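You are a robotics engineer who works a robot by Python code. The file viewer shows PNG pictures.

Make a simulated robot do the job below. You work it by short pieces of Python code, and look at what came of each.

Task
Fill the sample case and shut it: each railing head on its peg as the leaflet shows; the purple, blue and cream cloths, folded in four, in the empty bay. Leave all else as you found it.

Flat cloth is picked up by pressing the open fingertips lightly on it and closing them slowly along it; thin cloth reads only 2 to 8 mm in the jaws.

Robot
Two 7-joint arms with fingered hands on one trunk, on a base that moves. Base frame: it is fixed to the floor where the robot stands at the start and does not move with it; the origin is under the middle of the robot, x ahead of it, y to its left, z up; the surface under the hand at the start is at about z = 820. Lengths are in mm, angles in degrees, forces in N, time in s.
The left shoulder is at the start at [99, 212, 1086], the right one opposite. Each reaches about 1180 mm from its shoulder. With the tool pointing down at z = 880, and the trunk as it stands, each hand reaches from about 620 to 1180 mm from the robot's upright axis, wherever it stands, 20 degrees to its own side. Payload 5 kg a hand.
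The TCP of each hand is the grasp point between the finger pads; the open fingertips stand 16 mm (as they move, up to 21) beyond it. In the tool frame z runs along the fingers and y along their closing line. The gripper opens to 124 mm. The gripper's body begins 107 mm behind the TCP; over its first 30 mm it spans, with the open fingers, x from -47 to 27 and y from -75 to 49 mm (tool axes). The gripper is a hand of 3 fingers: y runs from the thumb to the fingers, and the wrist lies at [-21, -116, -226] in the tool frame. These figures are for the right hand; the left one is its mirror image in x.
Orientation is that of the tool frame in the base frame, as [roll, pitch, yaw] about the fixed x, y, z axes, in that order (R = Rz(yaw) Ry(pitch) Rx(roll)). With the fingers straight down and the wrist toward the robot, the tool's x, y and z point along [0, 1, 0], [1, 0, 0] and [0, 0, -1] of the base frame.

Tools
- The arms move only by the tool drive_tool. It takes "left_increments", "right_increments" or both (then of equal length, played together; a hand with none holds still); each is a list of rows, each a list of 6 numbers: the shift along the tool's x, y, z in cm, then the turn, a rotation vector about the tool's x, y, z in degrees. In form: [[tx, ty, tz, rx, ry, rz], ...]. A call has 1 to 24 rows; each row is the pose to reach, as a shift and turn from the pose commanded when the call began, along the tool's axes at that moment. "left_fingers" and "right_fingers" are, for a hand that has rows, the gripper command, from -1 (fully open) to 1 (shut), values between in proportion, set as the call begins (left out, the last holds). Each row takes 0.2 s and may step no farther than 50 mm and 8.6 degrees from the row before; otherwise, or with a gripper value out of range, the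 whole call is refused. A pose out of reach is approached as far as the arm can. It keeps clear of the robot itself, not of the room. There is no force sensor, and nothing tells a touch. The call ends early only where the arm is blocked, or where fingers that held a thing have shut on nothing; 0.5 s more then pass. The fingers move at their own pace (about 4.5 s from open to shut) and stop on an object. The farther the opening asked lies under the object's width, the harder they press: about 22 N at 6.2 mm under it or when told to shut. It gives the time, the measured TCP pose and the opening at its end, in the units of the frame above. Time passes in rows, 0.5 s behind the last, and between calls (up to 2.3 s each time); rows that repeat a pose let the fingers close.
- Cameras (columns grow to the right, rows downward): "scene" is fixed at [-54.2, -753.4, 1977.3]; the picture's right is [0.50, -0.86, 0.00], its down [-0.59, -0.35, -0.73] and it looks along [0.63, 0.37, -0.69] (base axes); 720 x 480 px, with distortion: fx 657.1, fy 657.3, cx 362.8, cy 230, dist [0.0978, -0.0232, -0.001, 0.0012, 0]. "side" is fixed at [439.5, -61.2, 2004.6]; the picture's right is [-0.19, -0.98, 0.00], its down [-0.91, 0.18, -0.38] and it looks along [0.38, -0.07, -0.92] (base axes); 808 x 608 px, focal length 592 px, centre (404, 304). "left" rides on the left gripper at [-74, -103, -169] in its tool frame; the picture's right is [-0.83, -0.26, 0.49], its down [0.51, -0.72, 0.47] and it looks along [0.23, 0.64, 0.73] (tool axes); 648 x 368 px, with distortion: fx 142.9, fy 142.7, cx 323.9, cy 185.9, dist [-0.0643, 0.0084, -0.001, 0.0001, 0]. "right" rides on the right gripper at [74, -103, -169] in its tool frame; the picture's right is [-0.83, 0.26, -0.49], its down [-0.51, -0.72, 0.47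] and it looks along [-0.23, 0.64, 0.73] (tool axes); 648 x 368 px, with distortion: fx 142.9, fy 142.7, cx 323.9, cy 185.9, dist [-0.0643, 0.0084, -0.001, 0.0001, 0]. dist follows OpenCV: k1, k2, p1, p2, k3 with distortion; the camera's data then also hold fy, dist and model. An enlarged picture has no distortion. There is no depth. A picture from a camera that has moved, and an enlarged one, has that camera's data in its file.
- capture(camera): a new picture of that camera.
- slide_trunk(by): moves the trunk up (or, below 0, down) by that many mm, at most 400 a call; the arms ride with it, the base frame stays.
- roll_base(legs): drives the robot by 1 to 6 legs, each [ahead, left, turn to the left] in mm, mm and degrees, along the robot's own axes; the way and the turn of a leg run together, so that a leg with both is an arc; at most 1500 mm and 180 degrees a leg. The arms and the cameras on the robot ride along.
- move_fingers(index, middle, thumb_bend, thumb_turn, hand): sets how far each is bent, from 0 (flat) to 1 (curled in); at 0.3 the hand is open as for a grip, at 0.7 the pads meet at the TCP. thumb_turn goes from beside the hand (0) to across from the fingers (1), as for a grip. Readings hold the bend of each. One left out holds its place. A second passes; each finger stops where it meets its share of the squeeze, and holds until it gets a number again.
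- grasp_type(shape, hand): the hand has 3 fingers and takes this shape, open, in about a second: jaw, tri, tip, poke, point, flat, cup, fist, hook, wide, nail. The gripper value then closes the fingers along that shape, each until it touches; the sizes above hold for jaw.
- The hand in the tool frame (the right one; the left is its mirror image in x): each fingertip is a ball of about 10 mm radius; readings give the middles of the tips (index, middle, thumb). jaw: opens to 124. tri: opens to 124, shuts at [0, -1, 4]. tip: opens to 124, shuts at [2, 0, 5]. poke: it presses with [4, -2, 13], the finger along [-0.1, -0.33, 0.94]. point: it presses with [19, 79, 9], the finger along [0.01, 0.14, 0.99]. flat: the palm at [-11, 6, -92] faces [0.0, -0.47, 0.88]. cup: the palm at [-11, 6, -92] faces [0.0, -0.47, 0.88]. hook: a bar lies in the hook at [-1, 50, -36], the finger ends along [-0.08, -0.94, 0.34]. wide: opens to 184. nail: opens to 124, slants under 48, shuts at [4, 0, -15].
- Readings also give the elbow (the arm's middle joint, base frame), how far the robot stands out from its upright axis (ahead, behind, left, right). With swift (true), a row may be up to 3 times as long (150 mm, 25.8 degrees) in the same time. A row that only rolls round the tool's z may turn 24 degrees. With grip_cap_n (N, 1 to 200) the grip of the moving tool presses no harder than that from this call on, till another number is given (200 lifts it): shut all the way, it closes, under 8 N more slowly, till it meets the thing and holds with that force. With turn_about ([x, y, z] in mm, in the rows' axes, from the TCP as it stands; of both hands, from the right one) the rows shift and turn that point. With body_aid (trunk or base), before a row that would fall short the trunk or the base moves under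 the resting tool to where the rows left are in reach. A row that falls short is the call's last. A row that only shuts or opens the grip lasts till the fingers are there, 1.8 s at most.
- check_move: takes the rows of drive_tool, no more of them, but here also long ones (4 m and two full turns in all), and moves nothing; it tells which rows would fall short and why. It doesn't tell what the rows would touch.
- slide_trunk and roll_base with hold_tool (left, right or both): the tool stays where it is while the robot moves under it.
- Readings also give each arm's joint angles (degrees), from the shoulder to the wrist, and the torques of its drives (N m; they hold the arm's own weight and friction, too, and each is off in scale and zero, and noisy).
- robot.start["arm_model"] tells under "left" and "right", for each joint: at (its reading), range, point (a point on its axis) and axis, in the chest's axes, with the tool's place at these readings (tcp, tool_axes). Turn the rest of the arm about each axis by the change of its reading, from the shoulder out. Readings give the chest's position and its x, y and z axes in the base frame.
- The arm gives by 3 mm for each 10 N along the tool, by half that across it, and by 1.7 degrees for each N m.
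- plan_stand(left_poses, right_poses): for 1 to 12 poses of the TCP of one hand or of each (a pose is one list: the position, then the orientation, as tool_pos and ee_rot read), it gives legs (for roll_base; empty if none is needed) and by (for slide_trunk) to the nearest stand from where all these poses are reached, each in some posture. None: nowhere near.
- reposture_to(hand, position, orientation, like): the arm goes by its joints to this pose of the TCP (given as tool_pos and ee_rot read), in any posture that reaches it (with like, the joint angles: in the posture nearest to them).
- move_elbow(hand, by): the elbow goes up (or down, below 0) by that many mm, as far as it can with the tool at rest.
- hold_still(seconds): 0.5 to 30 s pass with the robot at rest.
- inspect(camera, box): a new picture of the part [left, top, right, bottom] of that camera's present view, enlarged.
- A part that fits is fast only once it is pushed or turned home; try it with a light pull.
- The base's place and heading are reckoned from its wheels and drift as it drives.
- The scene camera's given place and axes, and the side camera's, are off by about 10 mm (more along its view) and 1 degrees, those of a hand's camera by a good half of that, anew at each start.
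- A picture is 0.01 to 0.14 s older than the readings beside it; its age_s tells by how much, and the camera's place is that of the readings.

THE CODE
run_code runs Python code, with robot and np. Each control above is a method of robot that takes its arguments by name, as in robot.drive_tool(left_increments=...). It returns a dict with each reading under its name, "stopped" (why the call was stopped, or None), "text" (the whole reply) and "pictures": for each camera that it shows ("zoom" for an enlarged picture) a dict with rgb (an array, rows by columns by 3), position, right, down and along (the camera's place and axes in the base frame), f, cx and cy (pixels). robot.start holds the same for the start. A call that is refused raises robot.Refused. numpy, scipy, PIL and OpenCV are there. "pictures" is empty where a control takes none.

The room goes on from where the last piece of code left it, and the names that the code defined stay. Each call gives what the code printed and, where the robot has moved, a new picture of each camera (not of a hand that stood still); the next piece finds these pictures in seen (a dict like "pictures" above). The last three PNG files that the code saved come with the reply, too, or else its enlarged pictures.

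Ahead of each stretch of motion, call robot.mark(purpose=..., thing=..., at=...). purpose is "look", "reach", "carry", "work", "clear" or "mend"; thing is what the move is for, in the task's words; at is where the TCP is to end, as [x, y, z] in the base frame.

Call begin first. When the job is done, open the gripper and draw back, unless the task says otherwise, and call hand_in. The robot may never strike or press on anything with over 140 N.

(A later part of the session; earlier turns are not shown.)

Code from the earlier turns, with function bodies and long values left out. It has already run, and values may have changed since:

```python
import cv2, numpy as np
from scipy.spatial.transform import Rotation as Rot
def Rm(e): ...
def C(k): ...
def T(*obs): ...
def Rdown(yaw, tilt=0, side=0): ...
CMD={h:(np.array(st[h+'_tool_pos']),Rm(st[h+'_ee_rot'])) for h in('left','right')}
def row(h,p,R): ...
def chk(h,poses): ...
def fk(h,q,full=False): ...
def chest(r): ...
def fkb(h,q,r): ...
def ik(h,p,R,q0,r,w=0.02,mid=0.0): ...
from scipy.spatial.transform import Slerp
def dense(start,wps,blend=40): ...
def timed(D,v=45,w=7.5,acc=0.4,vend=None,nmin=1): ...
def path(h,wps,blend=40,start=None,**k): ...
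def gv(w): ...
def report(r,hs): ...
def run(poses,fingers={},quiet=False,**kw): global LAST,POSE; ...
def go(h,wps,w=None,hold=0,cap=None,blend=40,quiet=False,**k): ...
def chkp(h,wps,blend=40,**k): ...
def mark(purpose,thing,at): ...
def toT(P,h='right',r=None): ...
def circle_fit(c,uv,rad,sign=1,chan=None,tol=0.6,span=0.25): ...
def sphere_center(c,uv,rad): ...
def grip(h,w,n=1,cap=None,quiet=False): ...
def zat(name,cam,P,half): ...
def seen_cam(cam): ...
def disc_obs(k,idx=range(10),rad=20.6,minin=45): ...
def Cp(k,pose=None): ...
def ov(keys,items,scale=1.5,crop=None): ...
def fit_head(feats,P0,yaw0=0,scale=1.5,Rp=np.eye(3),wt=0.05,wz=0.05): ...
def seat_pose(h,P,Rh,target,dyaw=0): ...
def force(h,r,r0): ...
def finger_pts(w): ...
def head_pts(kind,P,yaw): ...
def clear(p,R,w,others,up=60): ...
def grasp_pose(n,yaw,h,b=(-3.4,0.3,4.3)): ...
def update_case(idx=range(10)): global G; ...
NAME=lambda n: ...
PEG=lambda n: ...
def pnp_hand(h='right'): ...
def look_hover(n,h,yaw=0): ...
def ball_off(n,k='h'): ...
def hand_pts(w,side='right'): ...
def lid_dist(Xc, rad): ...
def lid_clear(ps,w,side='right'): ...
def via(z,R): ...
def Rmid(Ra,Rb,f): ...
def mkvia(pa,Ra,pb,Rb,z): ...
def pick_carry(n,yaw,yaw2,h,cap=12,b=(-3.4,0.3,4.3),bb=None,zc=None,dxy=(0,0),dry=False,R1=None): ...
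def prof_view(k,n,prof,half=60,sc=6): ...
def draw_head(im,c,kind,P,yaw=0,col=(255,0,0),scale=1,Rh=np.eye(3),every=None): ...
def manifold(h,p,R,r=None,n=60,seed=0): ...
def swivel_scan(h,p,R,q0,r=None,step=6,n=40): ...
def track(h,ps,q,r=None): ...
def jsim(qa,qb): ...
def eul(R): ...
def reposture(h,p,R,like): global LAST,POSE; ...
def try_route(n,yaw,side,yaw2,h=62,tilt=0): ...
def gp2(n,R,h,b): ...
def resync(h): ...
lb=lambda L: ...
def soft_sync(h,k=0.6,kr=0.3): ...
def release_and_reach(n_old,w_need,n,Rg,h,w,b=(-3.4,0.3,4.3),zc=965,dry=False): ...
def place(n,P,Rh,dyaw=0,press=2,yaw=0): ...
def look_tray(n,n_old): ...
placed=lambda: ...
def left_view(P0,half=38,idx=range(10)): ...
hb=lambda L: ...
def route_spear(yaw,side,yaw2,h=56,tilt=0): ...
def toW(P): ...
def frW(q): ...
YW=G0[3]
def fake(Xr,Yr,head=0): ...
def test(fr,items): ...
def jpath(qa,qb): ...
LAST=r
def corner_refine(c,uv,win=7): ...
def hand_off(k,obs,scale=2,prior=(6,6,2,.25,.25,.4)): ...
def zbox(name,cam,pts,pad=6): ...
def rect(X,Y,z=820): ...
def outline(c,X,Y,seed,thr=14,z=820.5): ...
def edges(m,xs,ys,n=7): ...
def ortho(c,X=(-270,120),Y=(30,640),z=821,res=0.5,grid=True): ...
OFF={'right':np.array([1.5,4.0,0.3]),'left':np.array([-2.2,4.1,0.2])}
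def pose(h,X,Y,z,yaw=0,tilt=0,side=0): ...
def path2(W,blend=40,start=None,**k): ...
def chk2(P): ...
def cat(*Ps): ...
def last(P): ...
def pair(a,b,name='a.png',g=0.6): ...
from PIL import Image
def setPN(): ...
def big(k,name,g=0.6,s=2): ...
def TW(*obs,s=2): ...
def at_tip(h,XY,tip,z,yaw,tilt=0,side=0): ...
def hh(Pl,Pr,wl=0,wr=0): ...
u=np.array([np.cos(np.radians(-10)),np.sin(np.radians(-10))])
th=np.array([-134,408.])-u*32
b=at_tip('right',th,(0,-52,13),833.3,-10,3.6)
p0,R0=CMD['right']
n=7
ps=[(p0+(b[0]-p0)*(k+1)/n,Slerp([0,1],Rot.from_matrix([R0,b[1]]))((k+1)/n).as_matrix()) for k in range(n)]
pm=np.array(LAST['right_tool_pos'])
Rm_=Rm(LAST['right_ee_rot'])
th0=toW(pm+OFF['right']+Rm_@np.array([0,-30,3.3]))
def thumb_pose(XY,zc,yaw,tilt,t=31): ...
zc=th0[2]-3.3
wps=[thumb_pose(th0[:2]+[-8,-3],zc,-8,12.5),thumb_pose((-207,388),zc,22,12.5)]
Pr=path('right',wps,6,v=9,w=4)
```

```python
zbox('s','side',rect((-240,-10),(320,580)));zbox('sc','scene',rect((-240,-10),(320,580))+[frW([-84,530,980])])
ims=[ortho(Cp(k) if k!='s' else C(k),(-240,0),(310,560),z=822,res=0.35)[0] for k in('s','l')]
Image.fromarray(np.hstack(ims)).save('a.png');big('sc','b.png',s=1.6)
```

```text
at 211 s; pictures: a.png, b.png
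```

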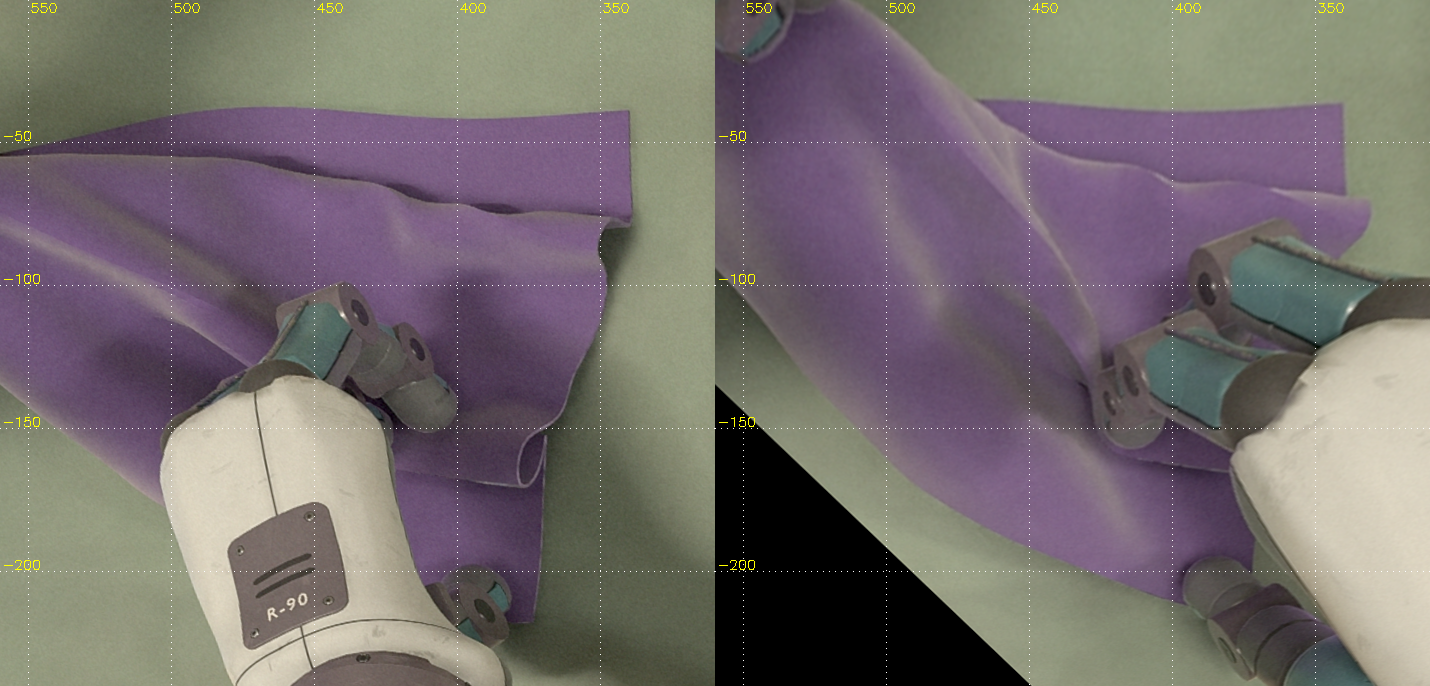

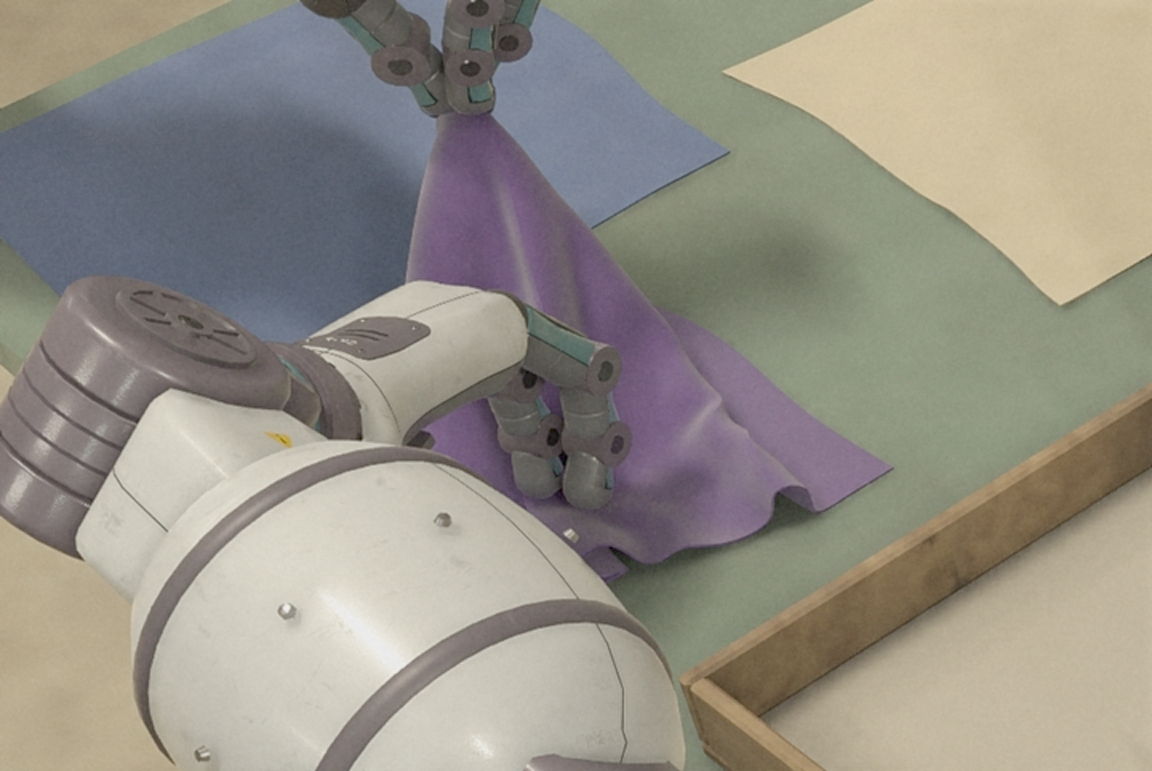

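```python
pm=np.array(LAST['right_tool_pos']);Rm_=Rm(LAST['right_ee_rot']);th0=toW(pm+OFF['right']+Rm_@np.array([0,-32,3.3]));print(th0)
zc=th0[2]-3.2
wps=[thumb_pose(th0[:2]+[-7,-3],zc,50,18,32),thumb_pose((-240,368),zc,58,18,32)]
Pr=path('right',wps,3,v=9,w=5);Pl=path('left',[pose('left',-80,522,950,-25,1.2)],v=5)
print(min(hh(Pl[min(i,len(Pl)-1)],Pr[i],0,43)[0] for i in range(len(Pr))))
P={'right':Pr,'left':Pl}
if chk2(P):
    mark('mend','purple cloth',wps[-1][0])
    r=run(P)
    setPN();zbox('s','side',rect((-260,-10),(300,580)));zbox('sc','scene',rect((-260,-10),(300,580))+[frW([-84,530,980])]);zat('l','left',frW([-140,400,825]),65)
    ims=[ortho(Cp(k) if k!='s' else C(k),(-270,0),(300,560),z=822,res=0.35)[0] for k in('s','l')]
    Image.fromarray(np.hstack(ims)).save('a.png');big('sc','b.png',s=1.6)
```

```text
[-205.2   388.78  833.01]
106.3
12 rows: every row is in reach
t 214.2 stopped None
  right [639.6 453.6 845.6] err [0.76 0.56 3.06] [-0.35 -0.08  0.19] w 43.3 q [106.6, 65.6, -78.6, 142.5, 57.9, -40.9, 26.9] tips [[7.6, 31.3, 4.8], [-16.4, 30.9, 5.1], [-0.6, -32.2, 3.4]]
  left [808.3 547.6 949.7] err [ 0.29  0.35 -0.1 ] [-0.16  0.12  0.19] w 0.0 q [111.7, 46.5, -60.5, 124.3, 63.4, -85.4, 46.9] tips [[-8.2, -1.1, 4.8], [16.1, 2.4, 5.5], [1.2, -11.3, 3.9]]
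at 214 s; pictures: scene, right, left, side, a.png, b.png
```

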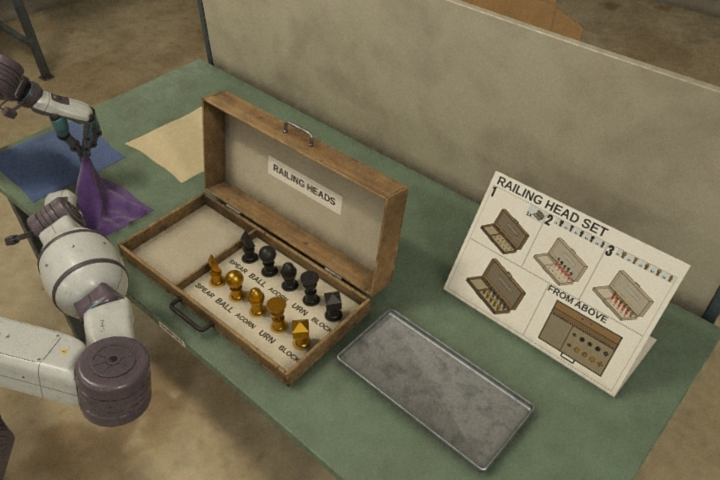

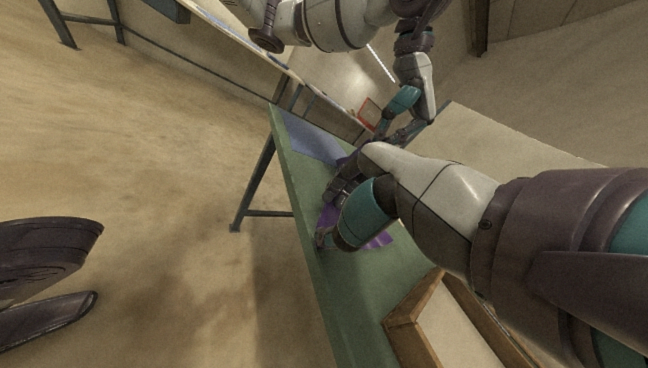

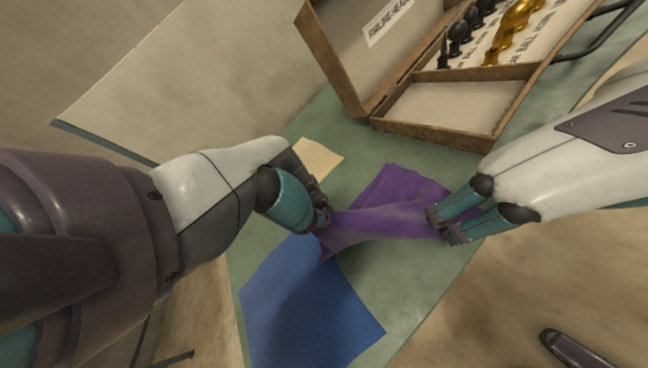

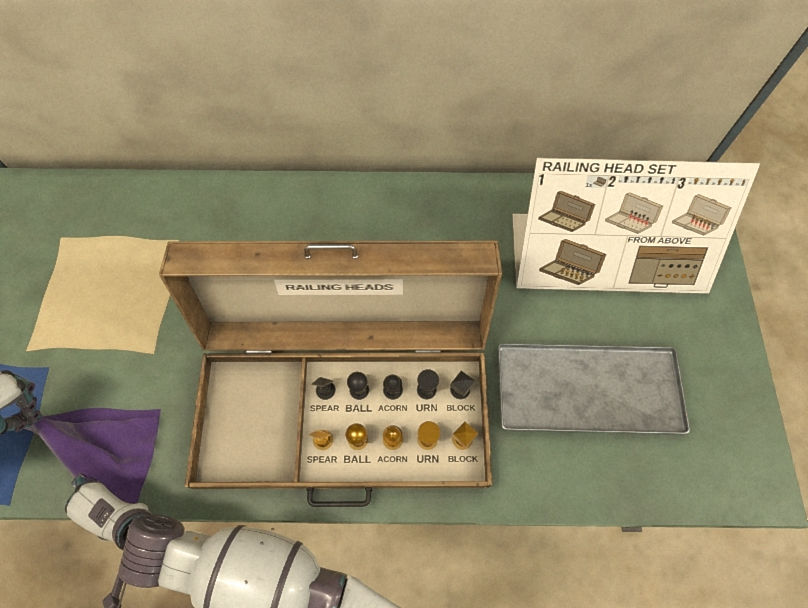

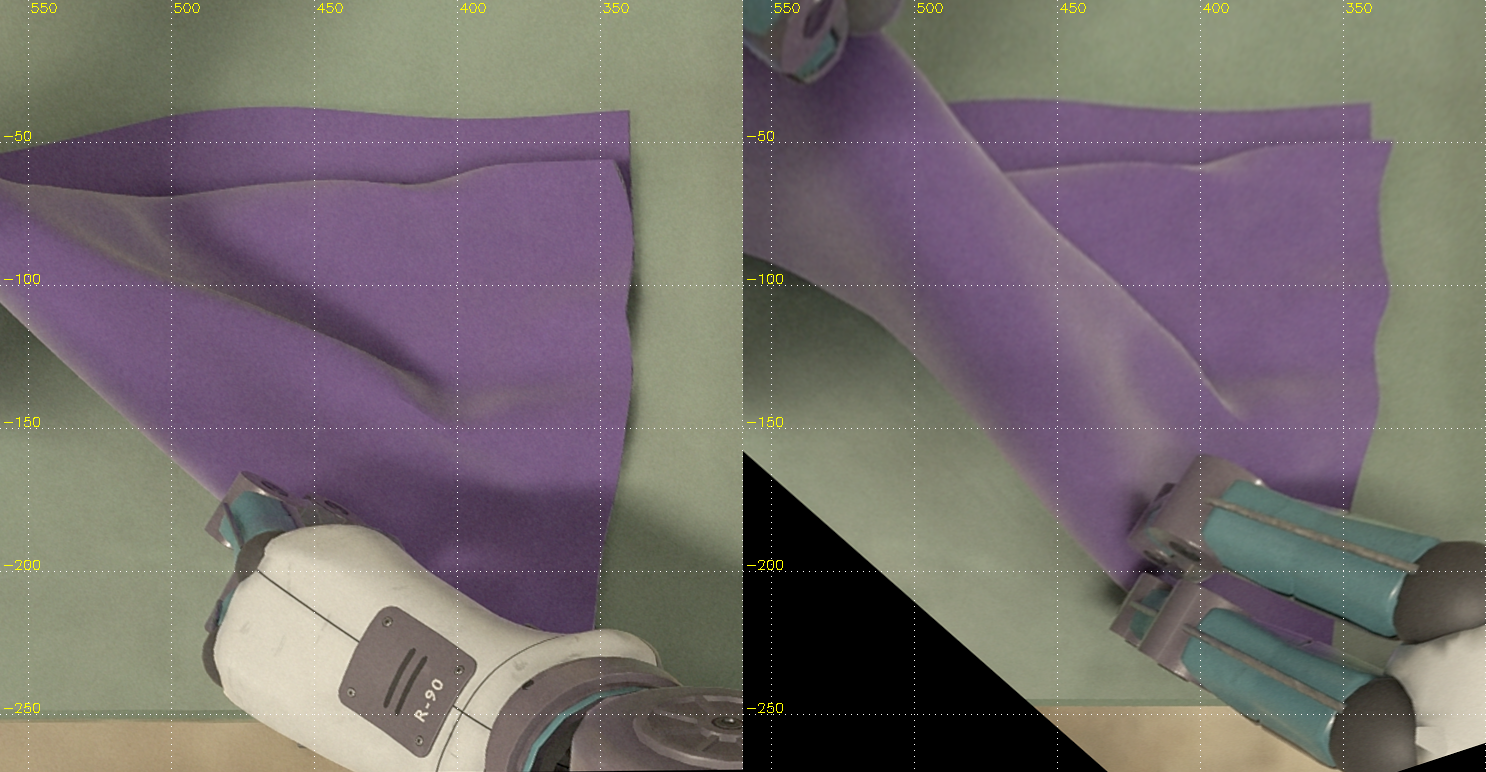

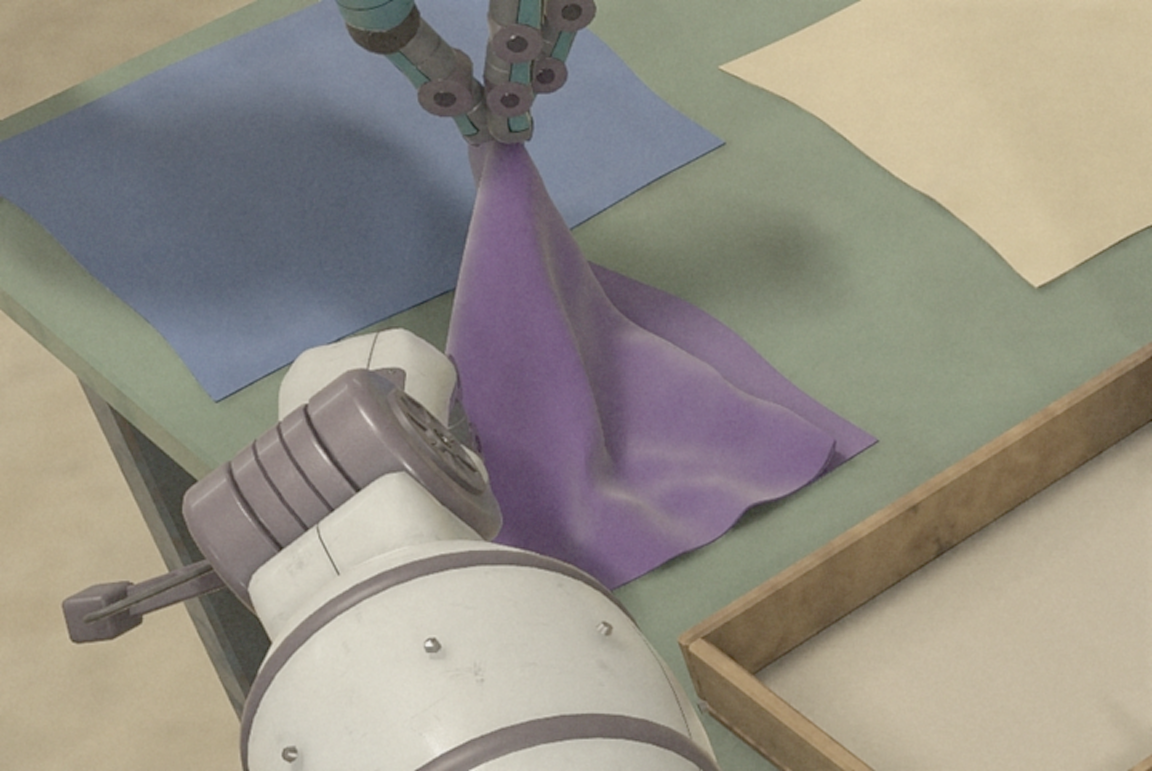

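```python
c1=(-118,373)
p0,R0=CMD['right']
wps=[(p0+[0,0,24],R0),pose('right',c1[0]-8,c1[1]-6,872,2,2.2),pose('right',*c1,852,2,2.2),pose('right',*c1,832,2,2.2)]
Pr=path('right',wps,14,v=32,vend=0.15)
print(min(hh(CMD['left'],p,0,56)[0] for p in Pr))
if chk2({'right':Pr}):
    mark('mend','purple cloth',wps[-1][0])
    r=run({'right':Pr},{'right':gv(56)})
    setPN();zat('l','left',frW([*c1,825]),45);zat('r','right',frW([*c1,825]),50);pair('l','r')
```

```text
64.6
13 rows: every row is in reach
t 217.2 stopped None
  right [738.9 416.4 837.2] err [-0.69  1.    5.5 ] [-0.08  0.12  0.19] w 55.6 q [111.6, 45.1, -77.7, 132.5, 44.7, -92.3, 79.6] tips [[8.5, 38.9, 5.4], [-16.6, 37.2, 5.1], [-0.1, -40.1, 3.6]]
at 217 s; pictures: scene, right, side, a.png
```

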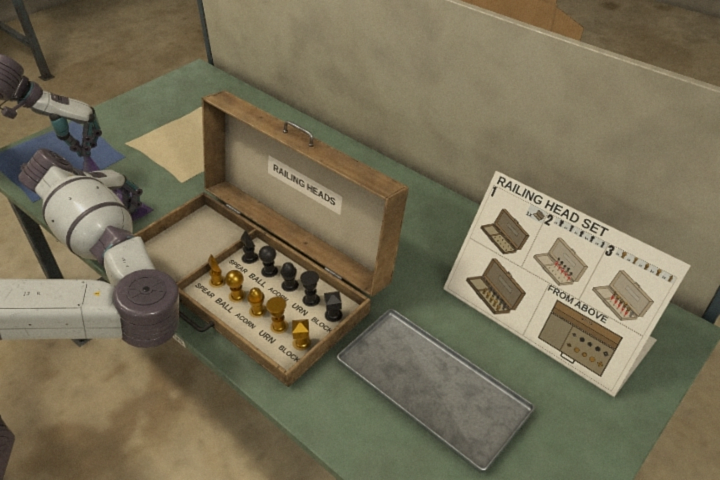

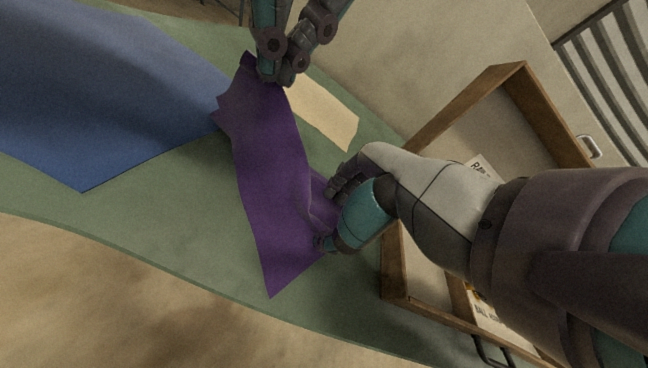

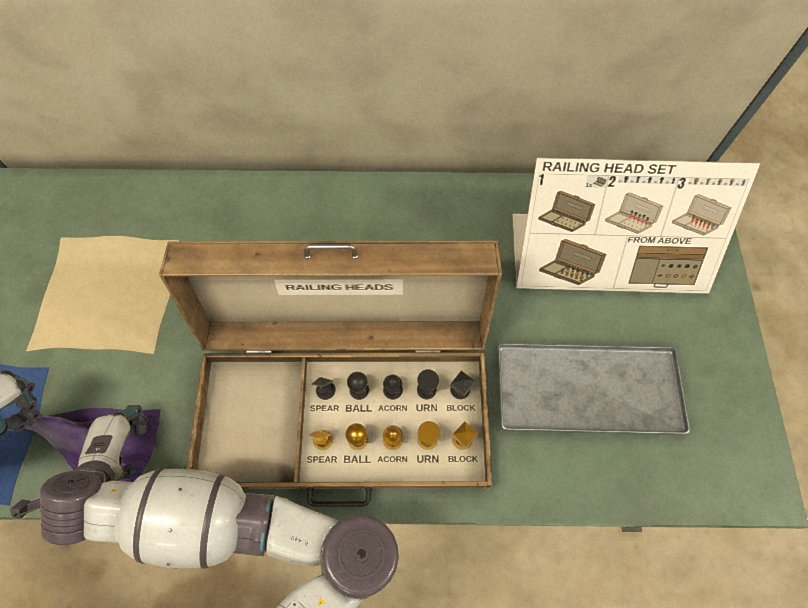

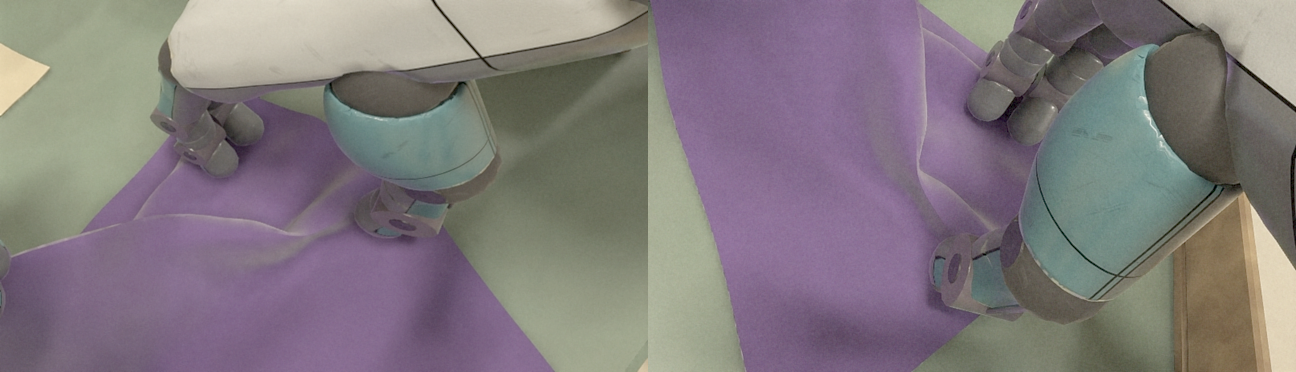

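```python
tg=pose('right',*c1,831.3,2,-0.6)
r=run({'right':[tg]*2})
print(r['right_ee_rot'])
setPN();zat('l','left',frW([*c1,825]),36);zat('r','right',frW([*c1,825]),40);pair('l','r')
```

```text
t 217.9 stopped None
  right [740.2 415.9 836.3] err [0.61 0.5  5.3 ] [-0.1  -0.59  0.09] w 55.9 q [111.7, 44.8, -77.1, 131.3, 47.2, -92.4, 78.8] tips [[8.1, 36.6, 5.7], [-16.6, 37.2, 5.1], [-0.1, -40.1, 3.6]]
[180.0, 0.0, 80.4]
at 218 s; pictures: scene, side, a.png
```

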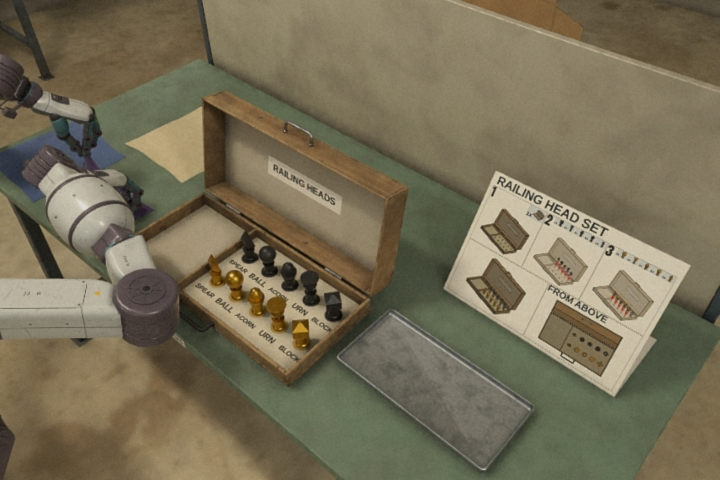

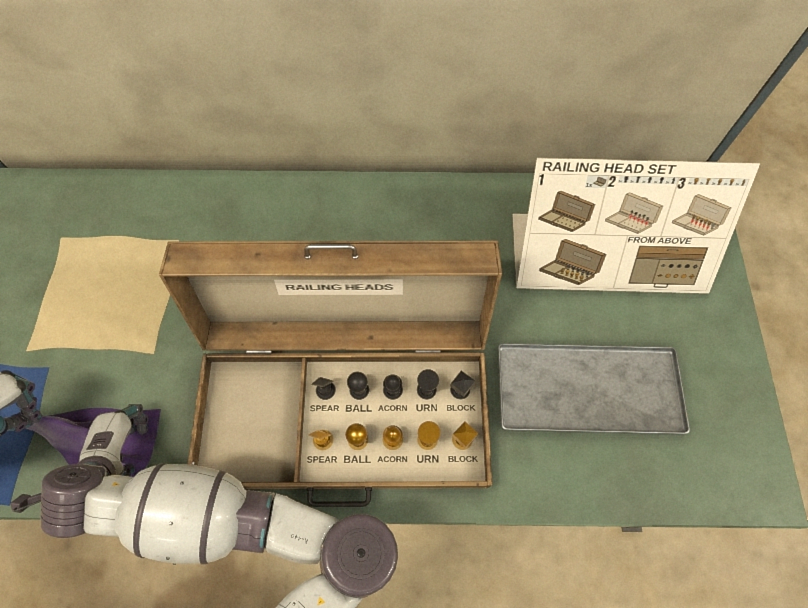

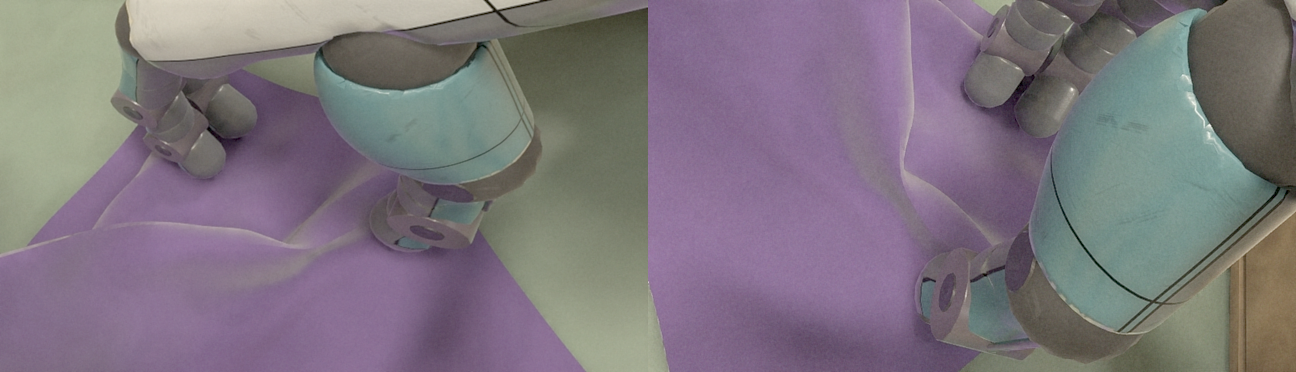

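```python
tg=pose('right',*c1,831.5,2,0.2)
r=run({'right':[tg]*4},{'right':gv(24)})
print(r['right_ee_rot'])
setPN();zat('l','left',frW([*c1,825]),36);zat('r','right',frW([*c1,825]),40);pair('l','r')
```

```text
t 219.2 stopped None
  right [740.3 415.5 833.5] err [0.71 0.1  2.3 ] [ 0.06 -0.21 -0.01] w 24.1 q [111.4, 45.0, -77.3, 131.7, 46.4, -92.3, 79.1] tips [[7.2, 11.7, 1.7], [-14.3, 18.0, 3.3], [2.3, -10.4, 0.3]]
[179.6, -0.1, 80.3]
at 220 s; pictures: scene, right, side, a.png
```

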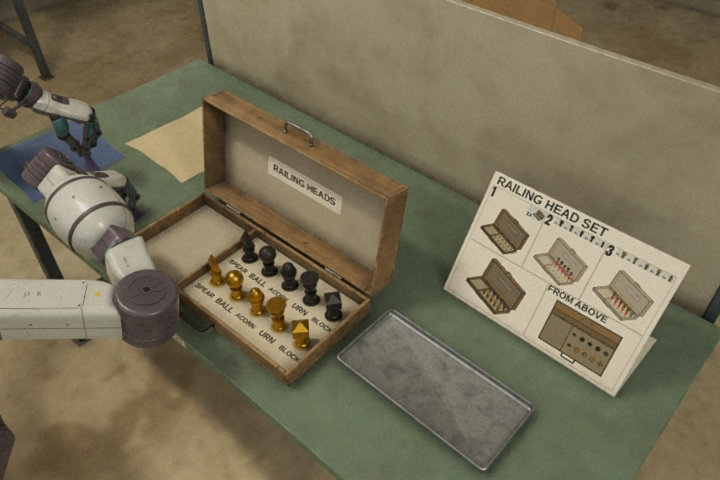

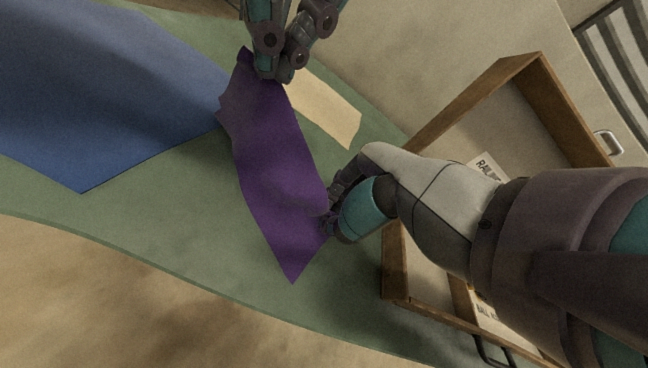

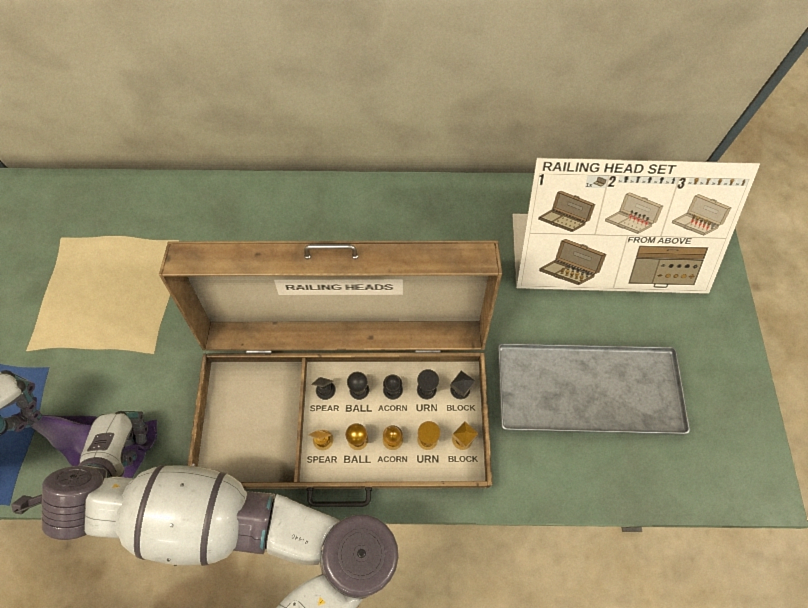

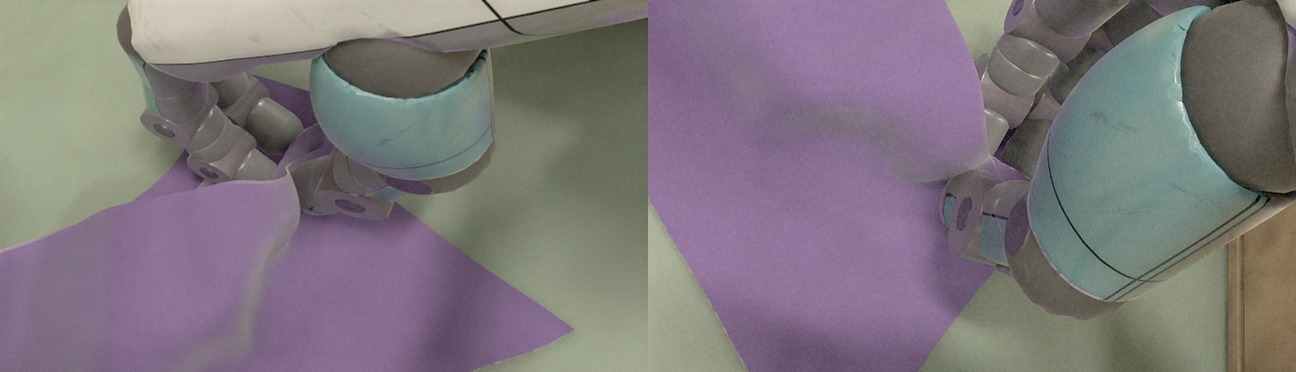

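```python
tg=pose('right',*c1,832.5,2,0.2)
r=run({'right':[tg]*4},{'right':1.0})
print(r['right_ee_rot'],r['right_bend'])
setPN();zat('l','left',frW([*c1,825]),36);zat('r','right',frW([*c1,825]),40);pair('l','r')
zat('s','side',frW([*c1,825]),52);big('s','b.png',s=1)
```

```text
t 221.4 stopped None
  right [740.  416.2 835.2] err [0.41 0.8  3.  ] [ 0.15 -0.33  0.09] w 7.5 q [111.4, 45.0, -77.2, 131.7, 46.4, -92.2, 79.1] tips [[8.1, 8.6, 4.1], [-16.4, 9.8, 3.1], [1.4, -10.3, 2.3]]
[179.5, -0.2, 80.4] [0.7, 0.7, 0.68, 1.0]
at 221 s; pictures: scene, right, side, a.png, b.png
```

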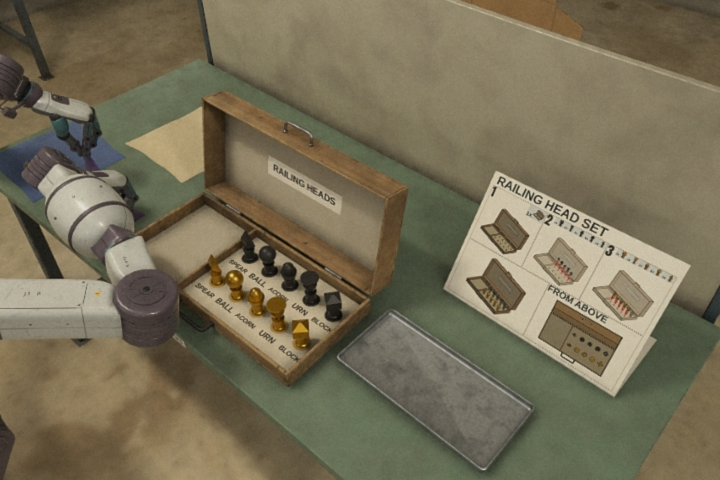

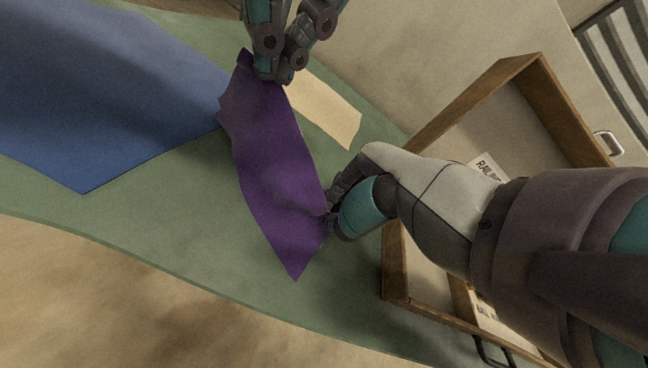

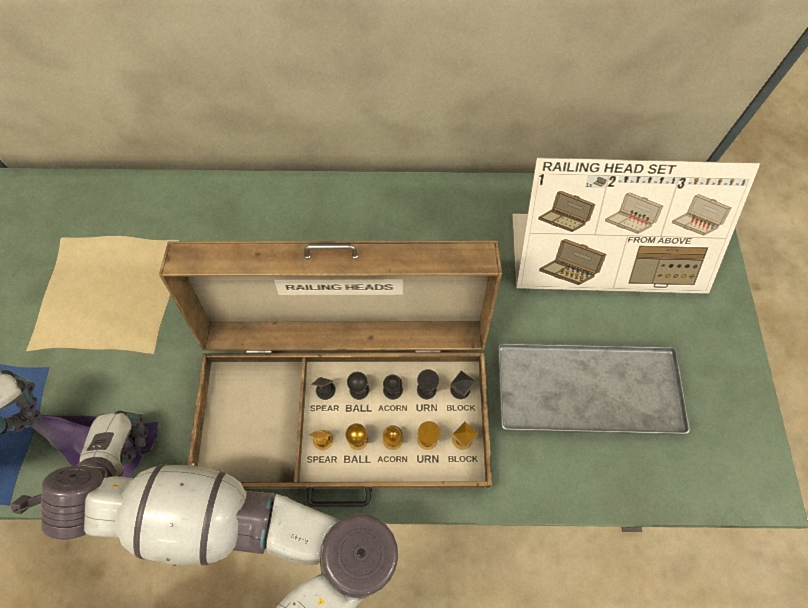

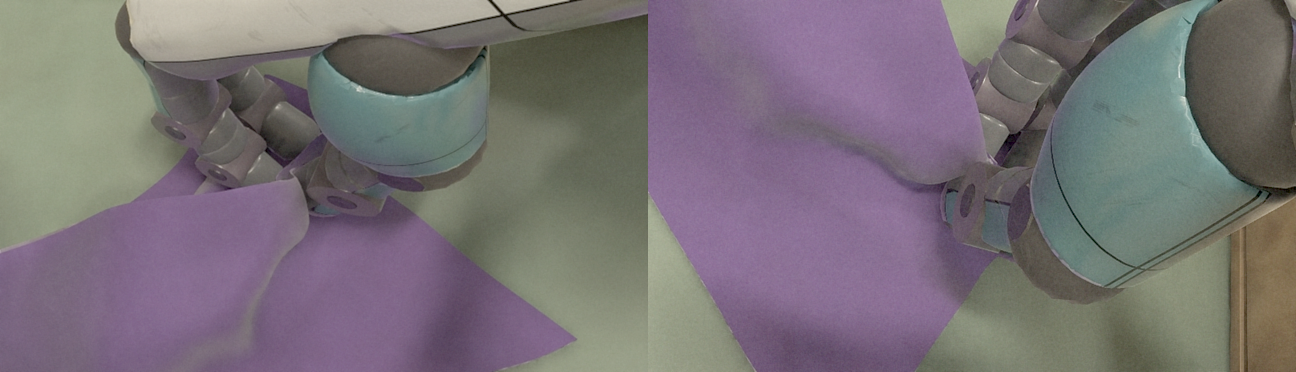

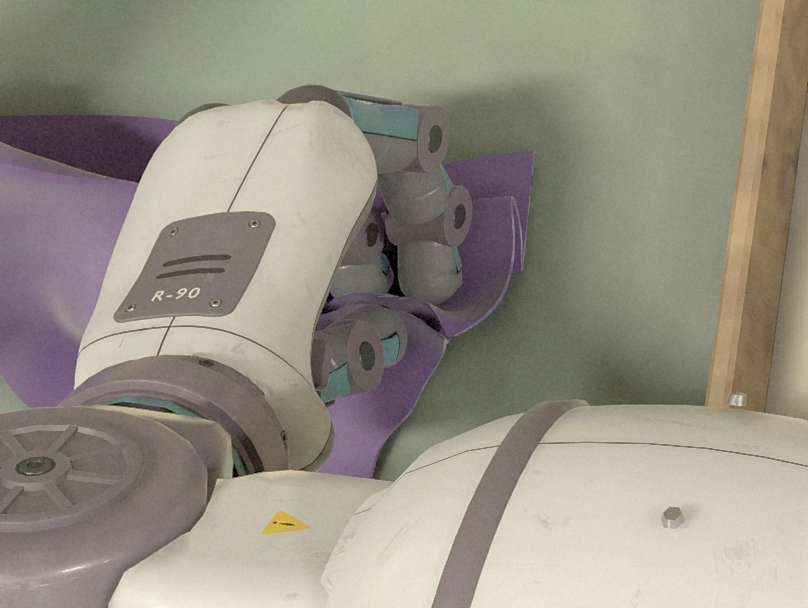

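```python
W={'right':[pose('right',-120,366,870,4,0.2),pose('right',-124,324,988,8,0)],'left':[pose('left',-122,524,988,-8,0)]}
P=path2(W,20,v=20)
print([round(float(np.linalg.norm(a[0]-b[0]))) for a,b in zip(P['left'],P['right'])],min(hh(a,b)[0] for a,b in zip(P['left'],P['right'])))
if chk2(P):
    mark('work','purple cloth',W['right'][-1][0])
    r=run(P)
    setPN();zat('l','left',frW([-120,390,900]),75);zat('r','right',frW([-120,460,900]),75);pair('l','r')
    zbox('s','side',rect((-200,-40),(280,570))+rect((-130,-110),(280,570),980));big('s','b.png',s=1)
```

```text
[187, 183, 178, 176, 176, 178, 180, 184, 188, 192, 194] 28.8
11 rows: every row is in reach
t 224.8 stopped None
  right [723.7 369.2 987.7] err [0.28 0.53 0.  ] [-0.12 -0.29  0.19] w 5.1 q [123.1, 51.1, -66.9, 131.2, 66.8, -93.4, 66.5] tips [[9.3, 10.1, 3.7], [-15.6, 10.0, 3.1], [1.4, -10.3, 2.3]]
  left [767.4 557.1 988.2] err [-0.8  -0.13  0.4 ] [-0.07 -0.19 -0.11] w 0.0 q [116.7, 43.4, -59.9, 129.7, 62.8, -101.2, 67.5] tips [[-8.2, -1.1, 4.8], [16.1, 2.4, 5.5], [1.2, -11.3, 3.9]]
at 226 s; pictures: scene, right, left, side, a.png, b.png
```

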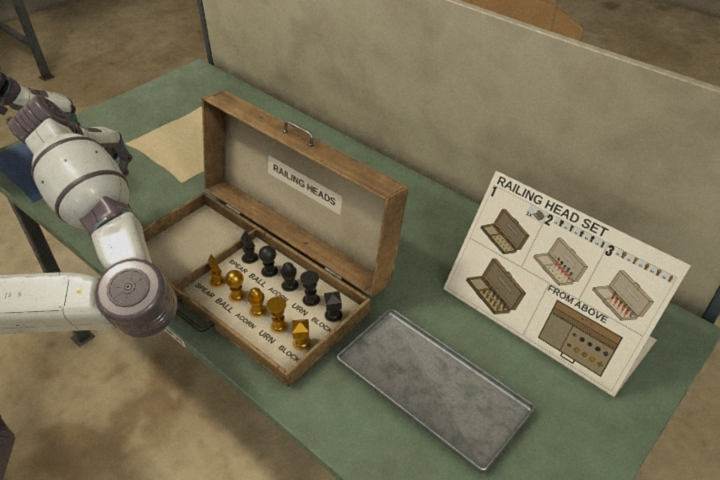

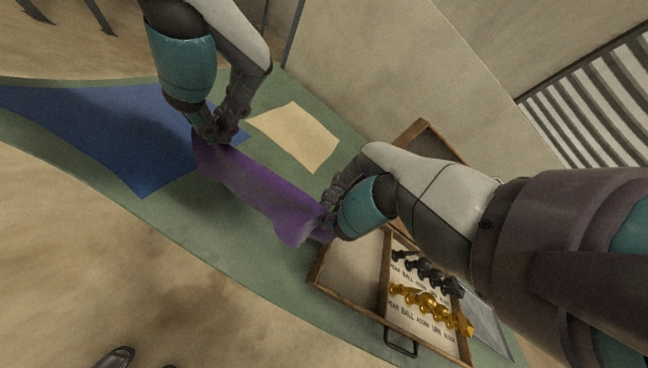

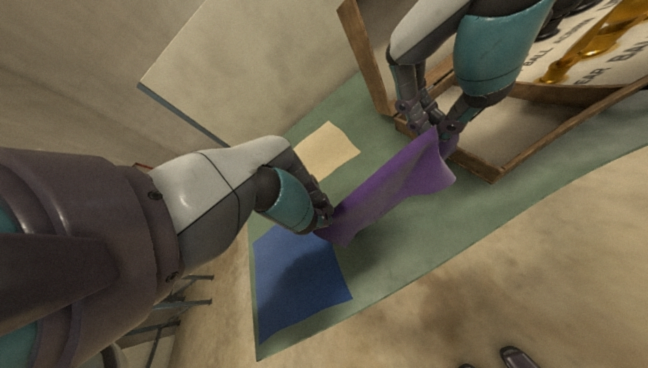

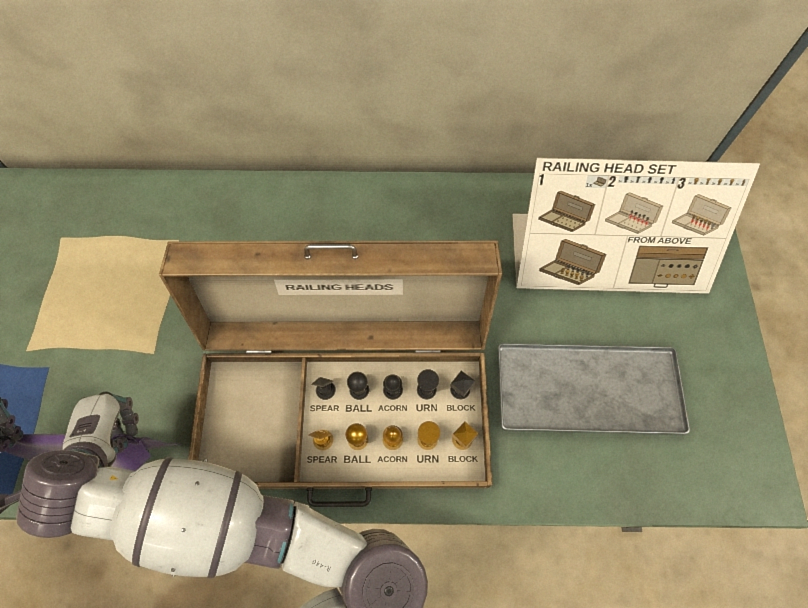

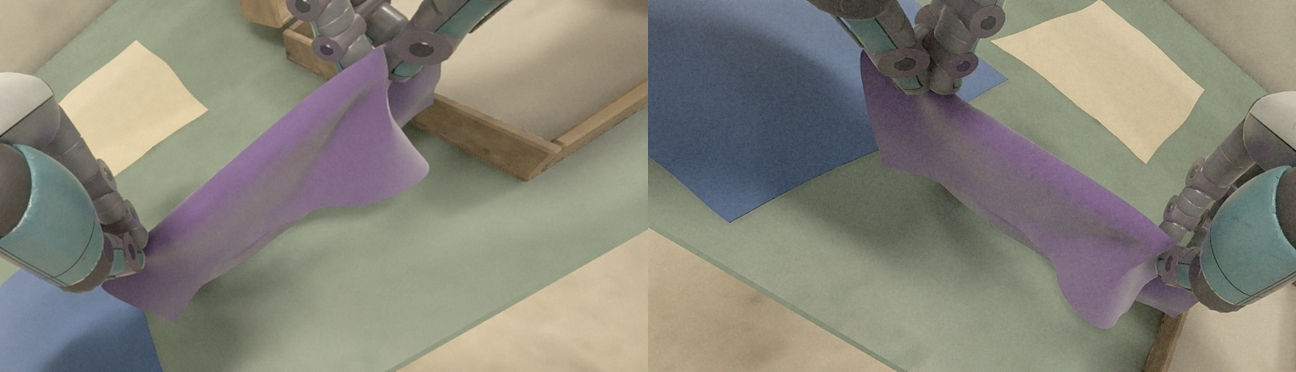

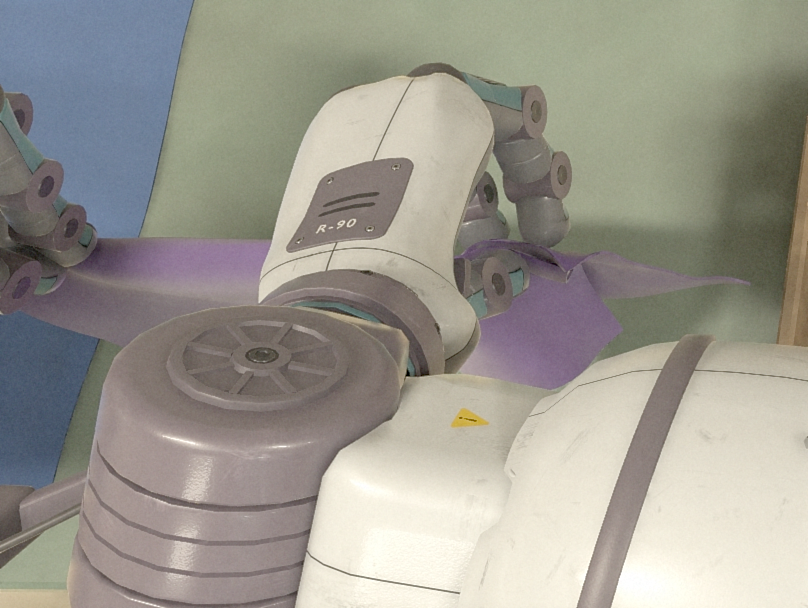

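```python
ZC={'right':836.5,'left':838.8}
YY={'right':324,'left':525};YWH={'right':8,'left':-8}
W={h:[pose(h,-108,YY[h],958,YWH[h],0),pose(h,-10,YY[h],ZC[h]+22,YWH[h],0),pose(h,18,YY[h],ZC[h]+6,YWH[h],0)] for h in YY}
P=path2(W,20,v=20,vend=0.25)
print(lid_clear(P['right'],20))
if chk2(P):
    mark('work','purple cloth',W['right'][-1][0])
    r=run(P)
    setPN();zat('l','left',frW([-40,400,825]),75);zat('r','right',frW([-40,450,825]),75);pair('l','r')
    ims=[ortho(Cp(k),(-180,70),(270,590),z=822,res=0.45)[0] for k in('l','r')]
    Image.fromarray(np.hstack(ims)).save('b.png')
```

```text
42.1
13 rows: every row is in reach
t 228.8 stopped None
  right [862.9 340.3 842.5] err [0.42 0.4  0.3 ] [-0.12 -0.29  0.09] w 4.5 q [112.4, 46.2, -74.8, 112.8, 52.0, -77.6, 57.5] tips [[10.3, 8.7, 3.3], [-15.6, 10.0, 3.1], [1.8, -10.5, 1.3]]
  left [905.3 529.6 845.3] err [-0.2  -0.25  0.7 ] [ 0.06 -0.13 -0.11] w 0.0 q [107.0, 40.7, -67.6, 111.8, 48.3, -83.9, 56.9] tips [[-8.1, -0.5, 2.5], [16.1, 2.4, 5.5], [1.2, -11.3, 3.9]]
at 229 s; pictures: scene, right, left, side, a.png, b.png
```

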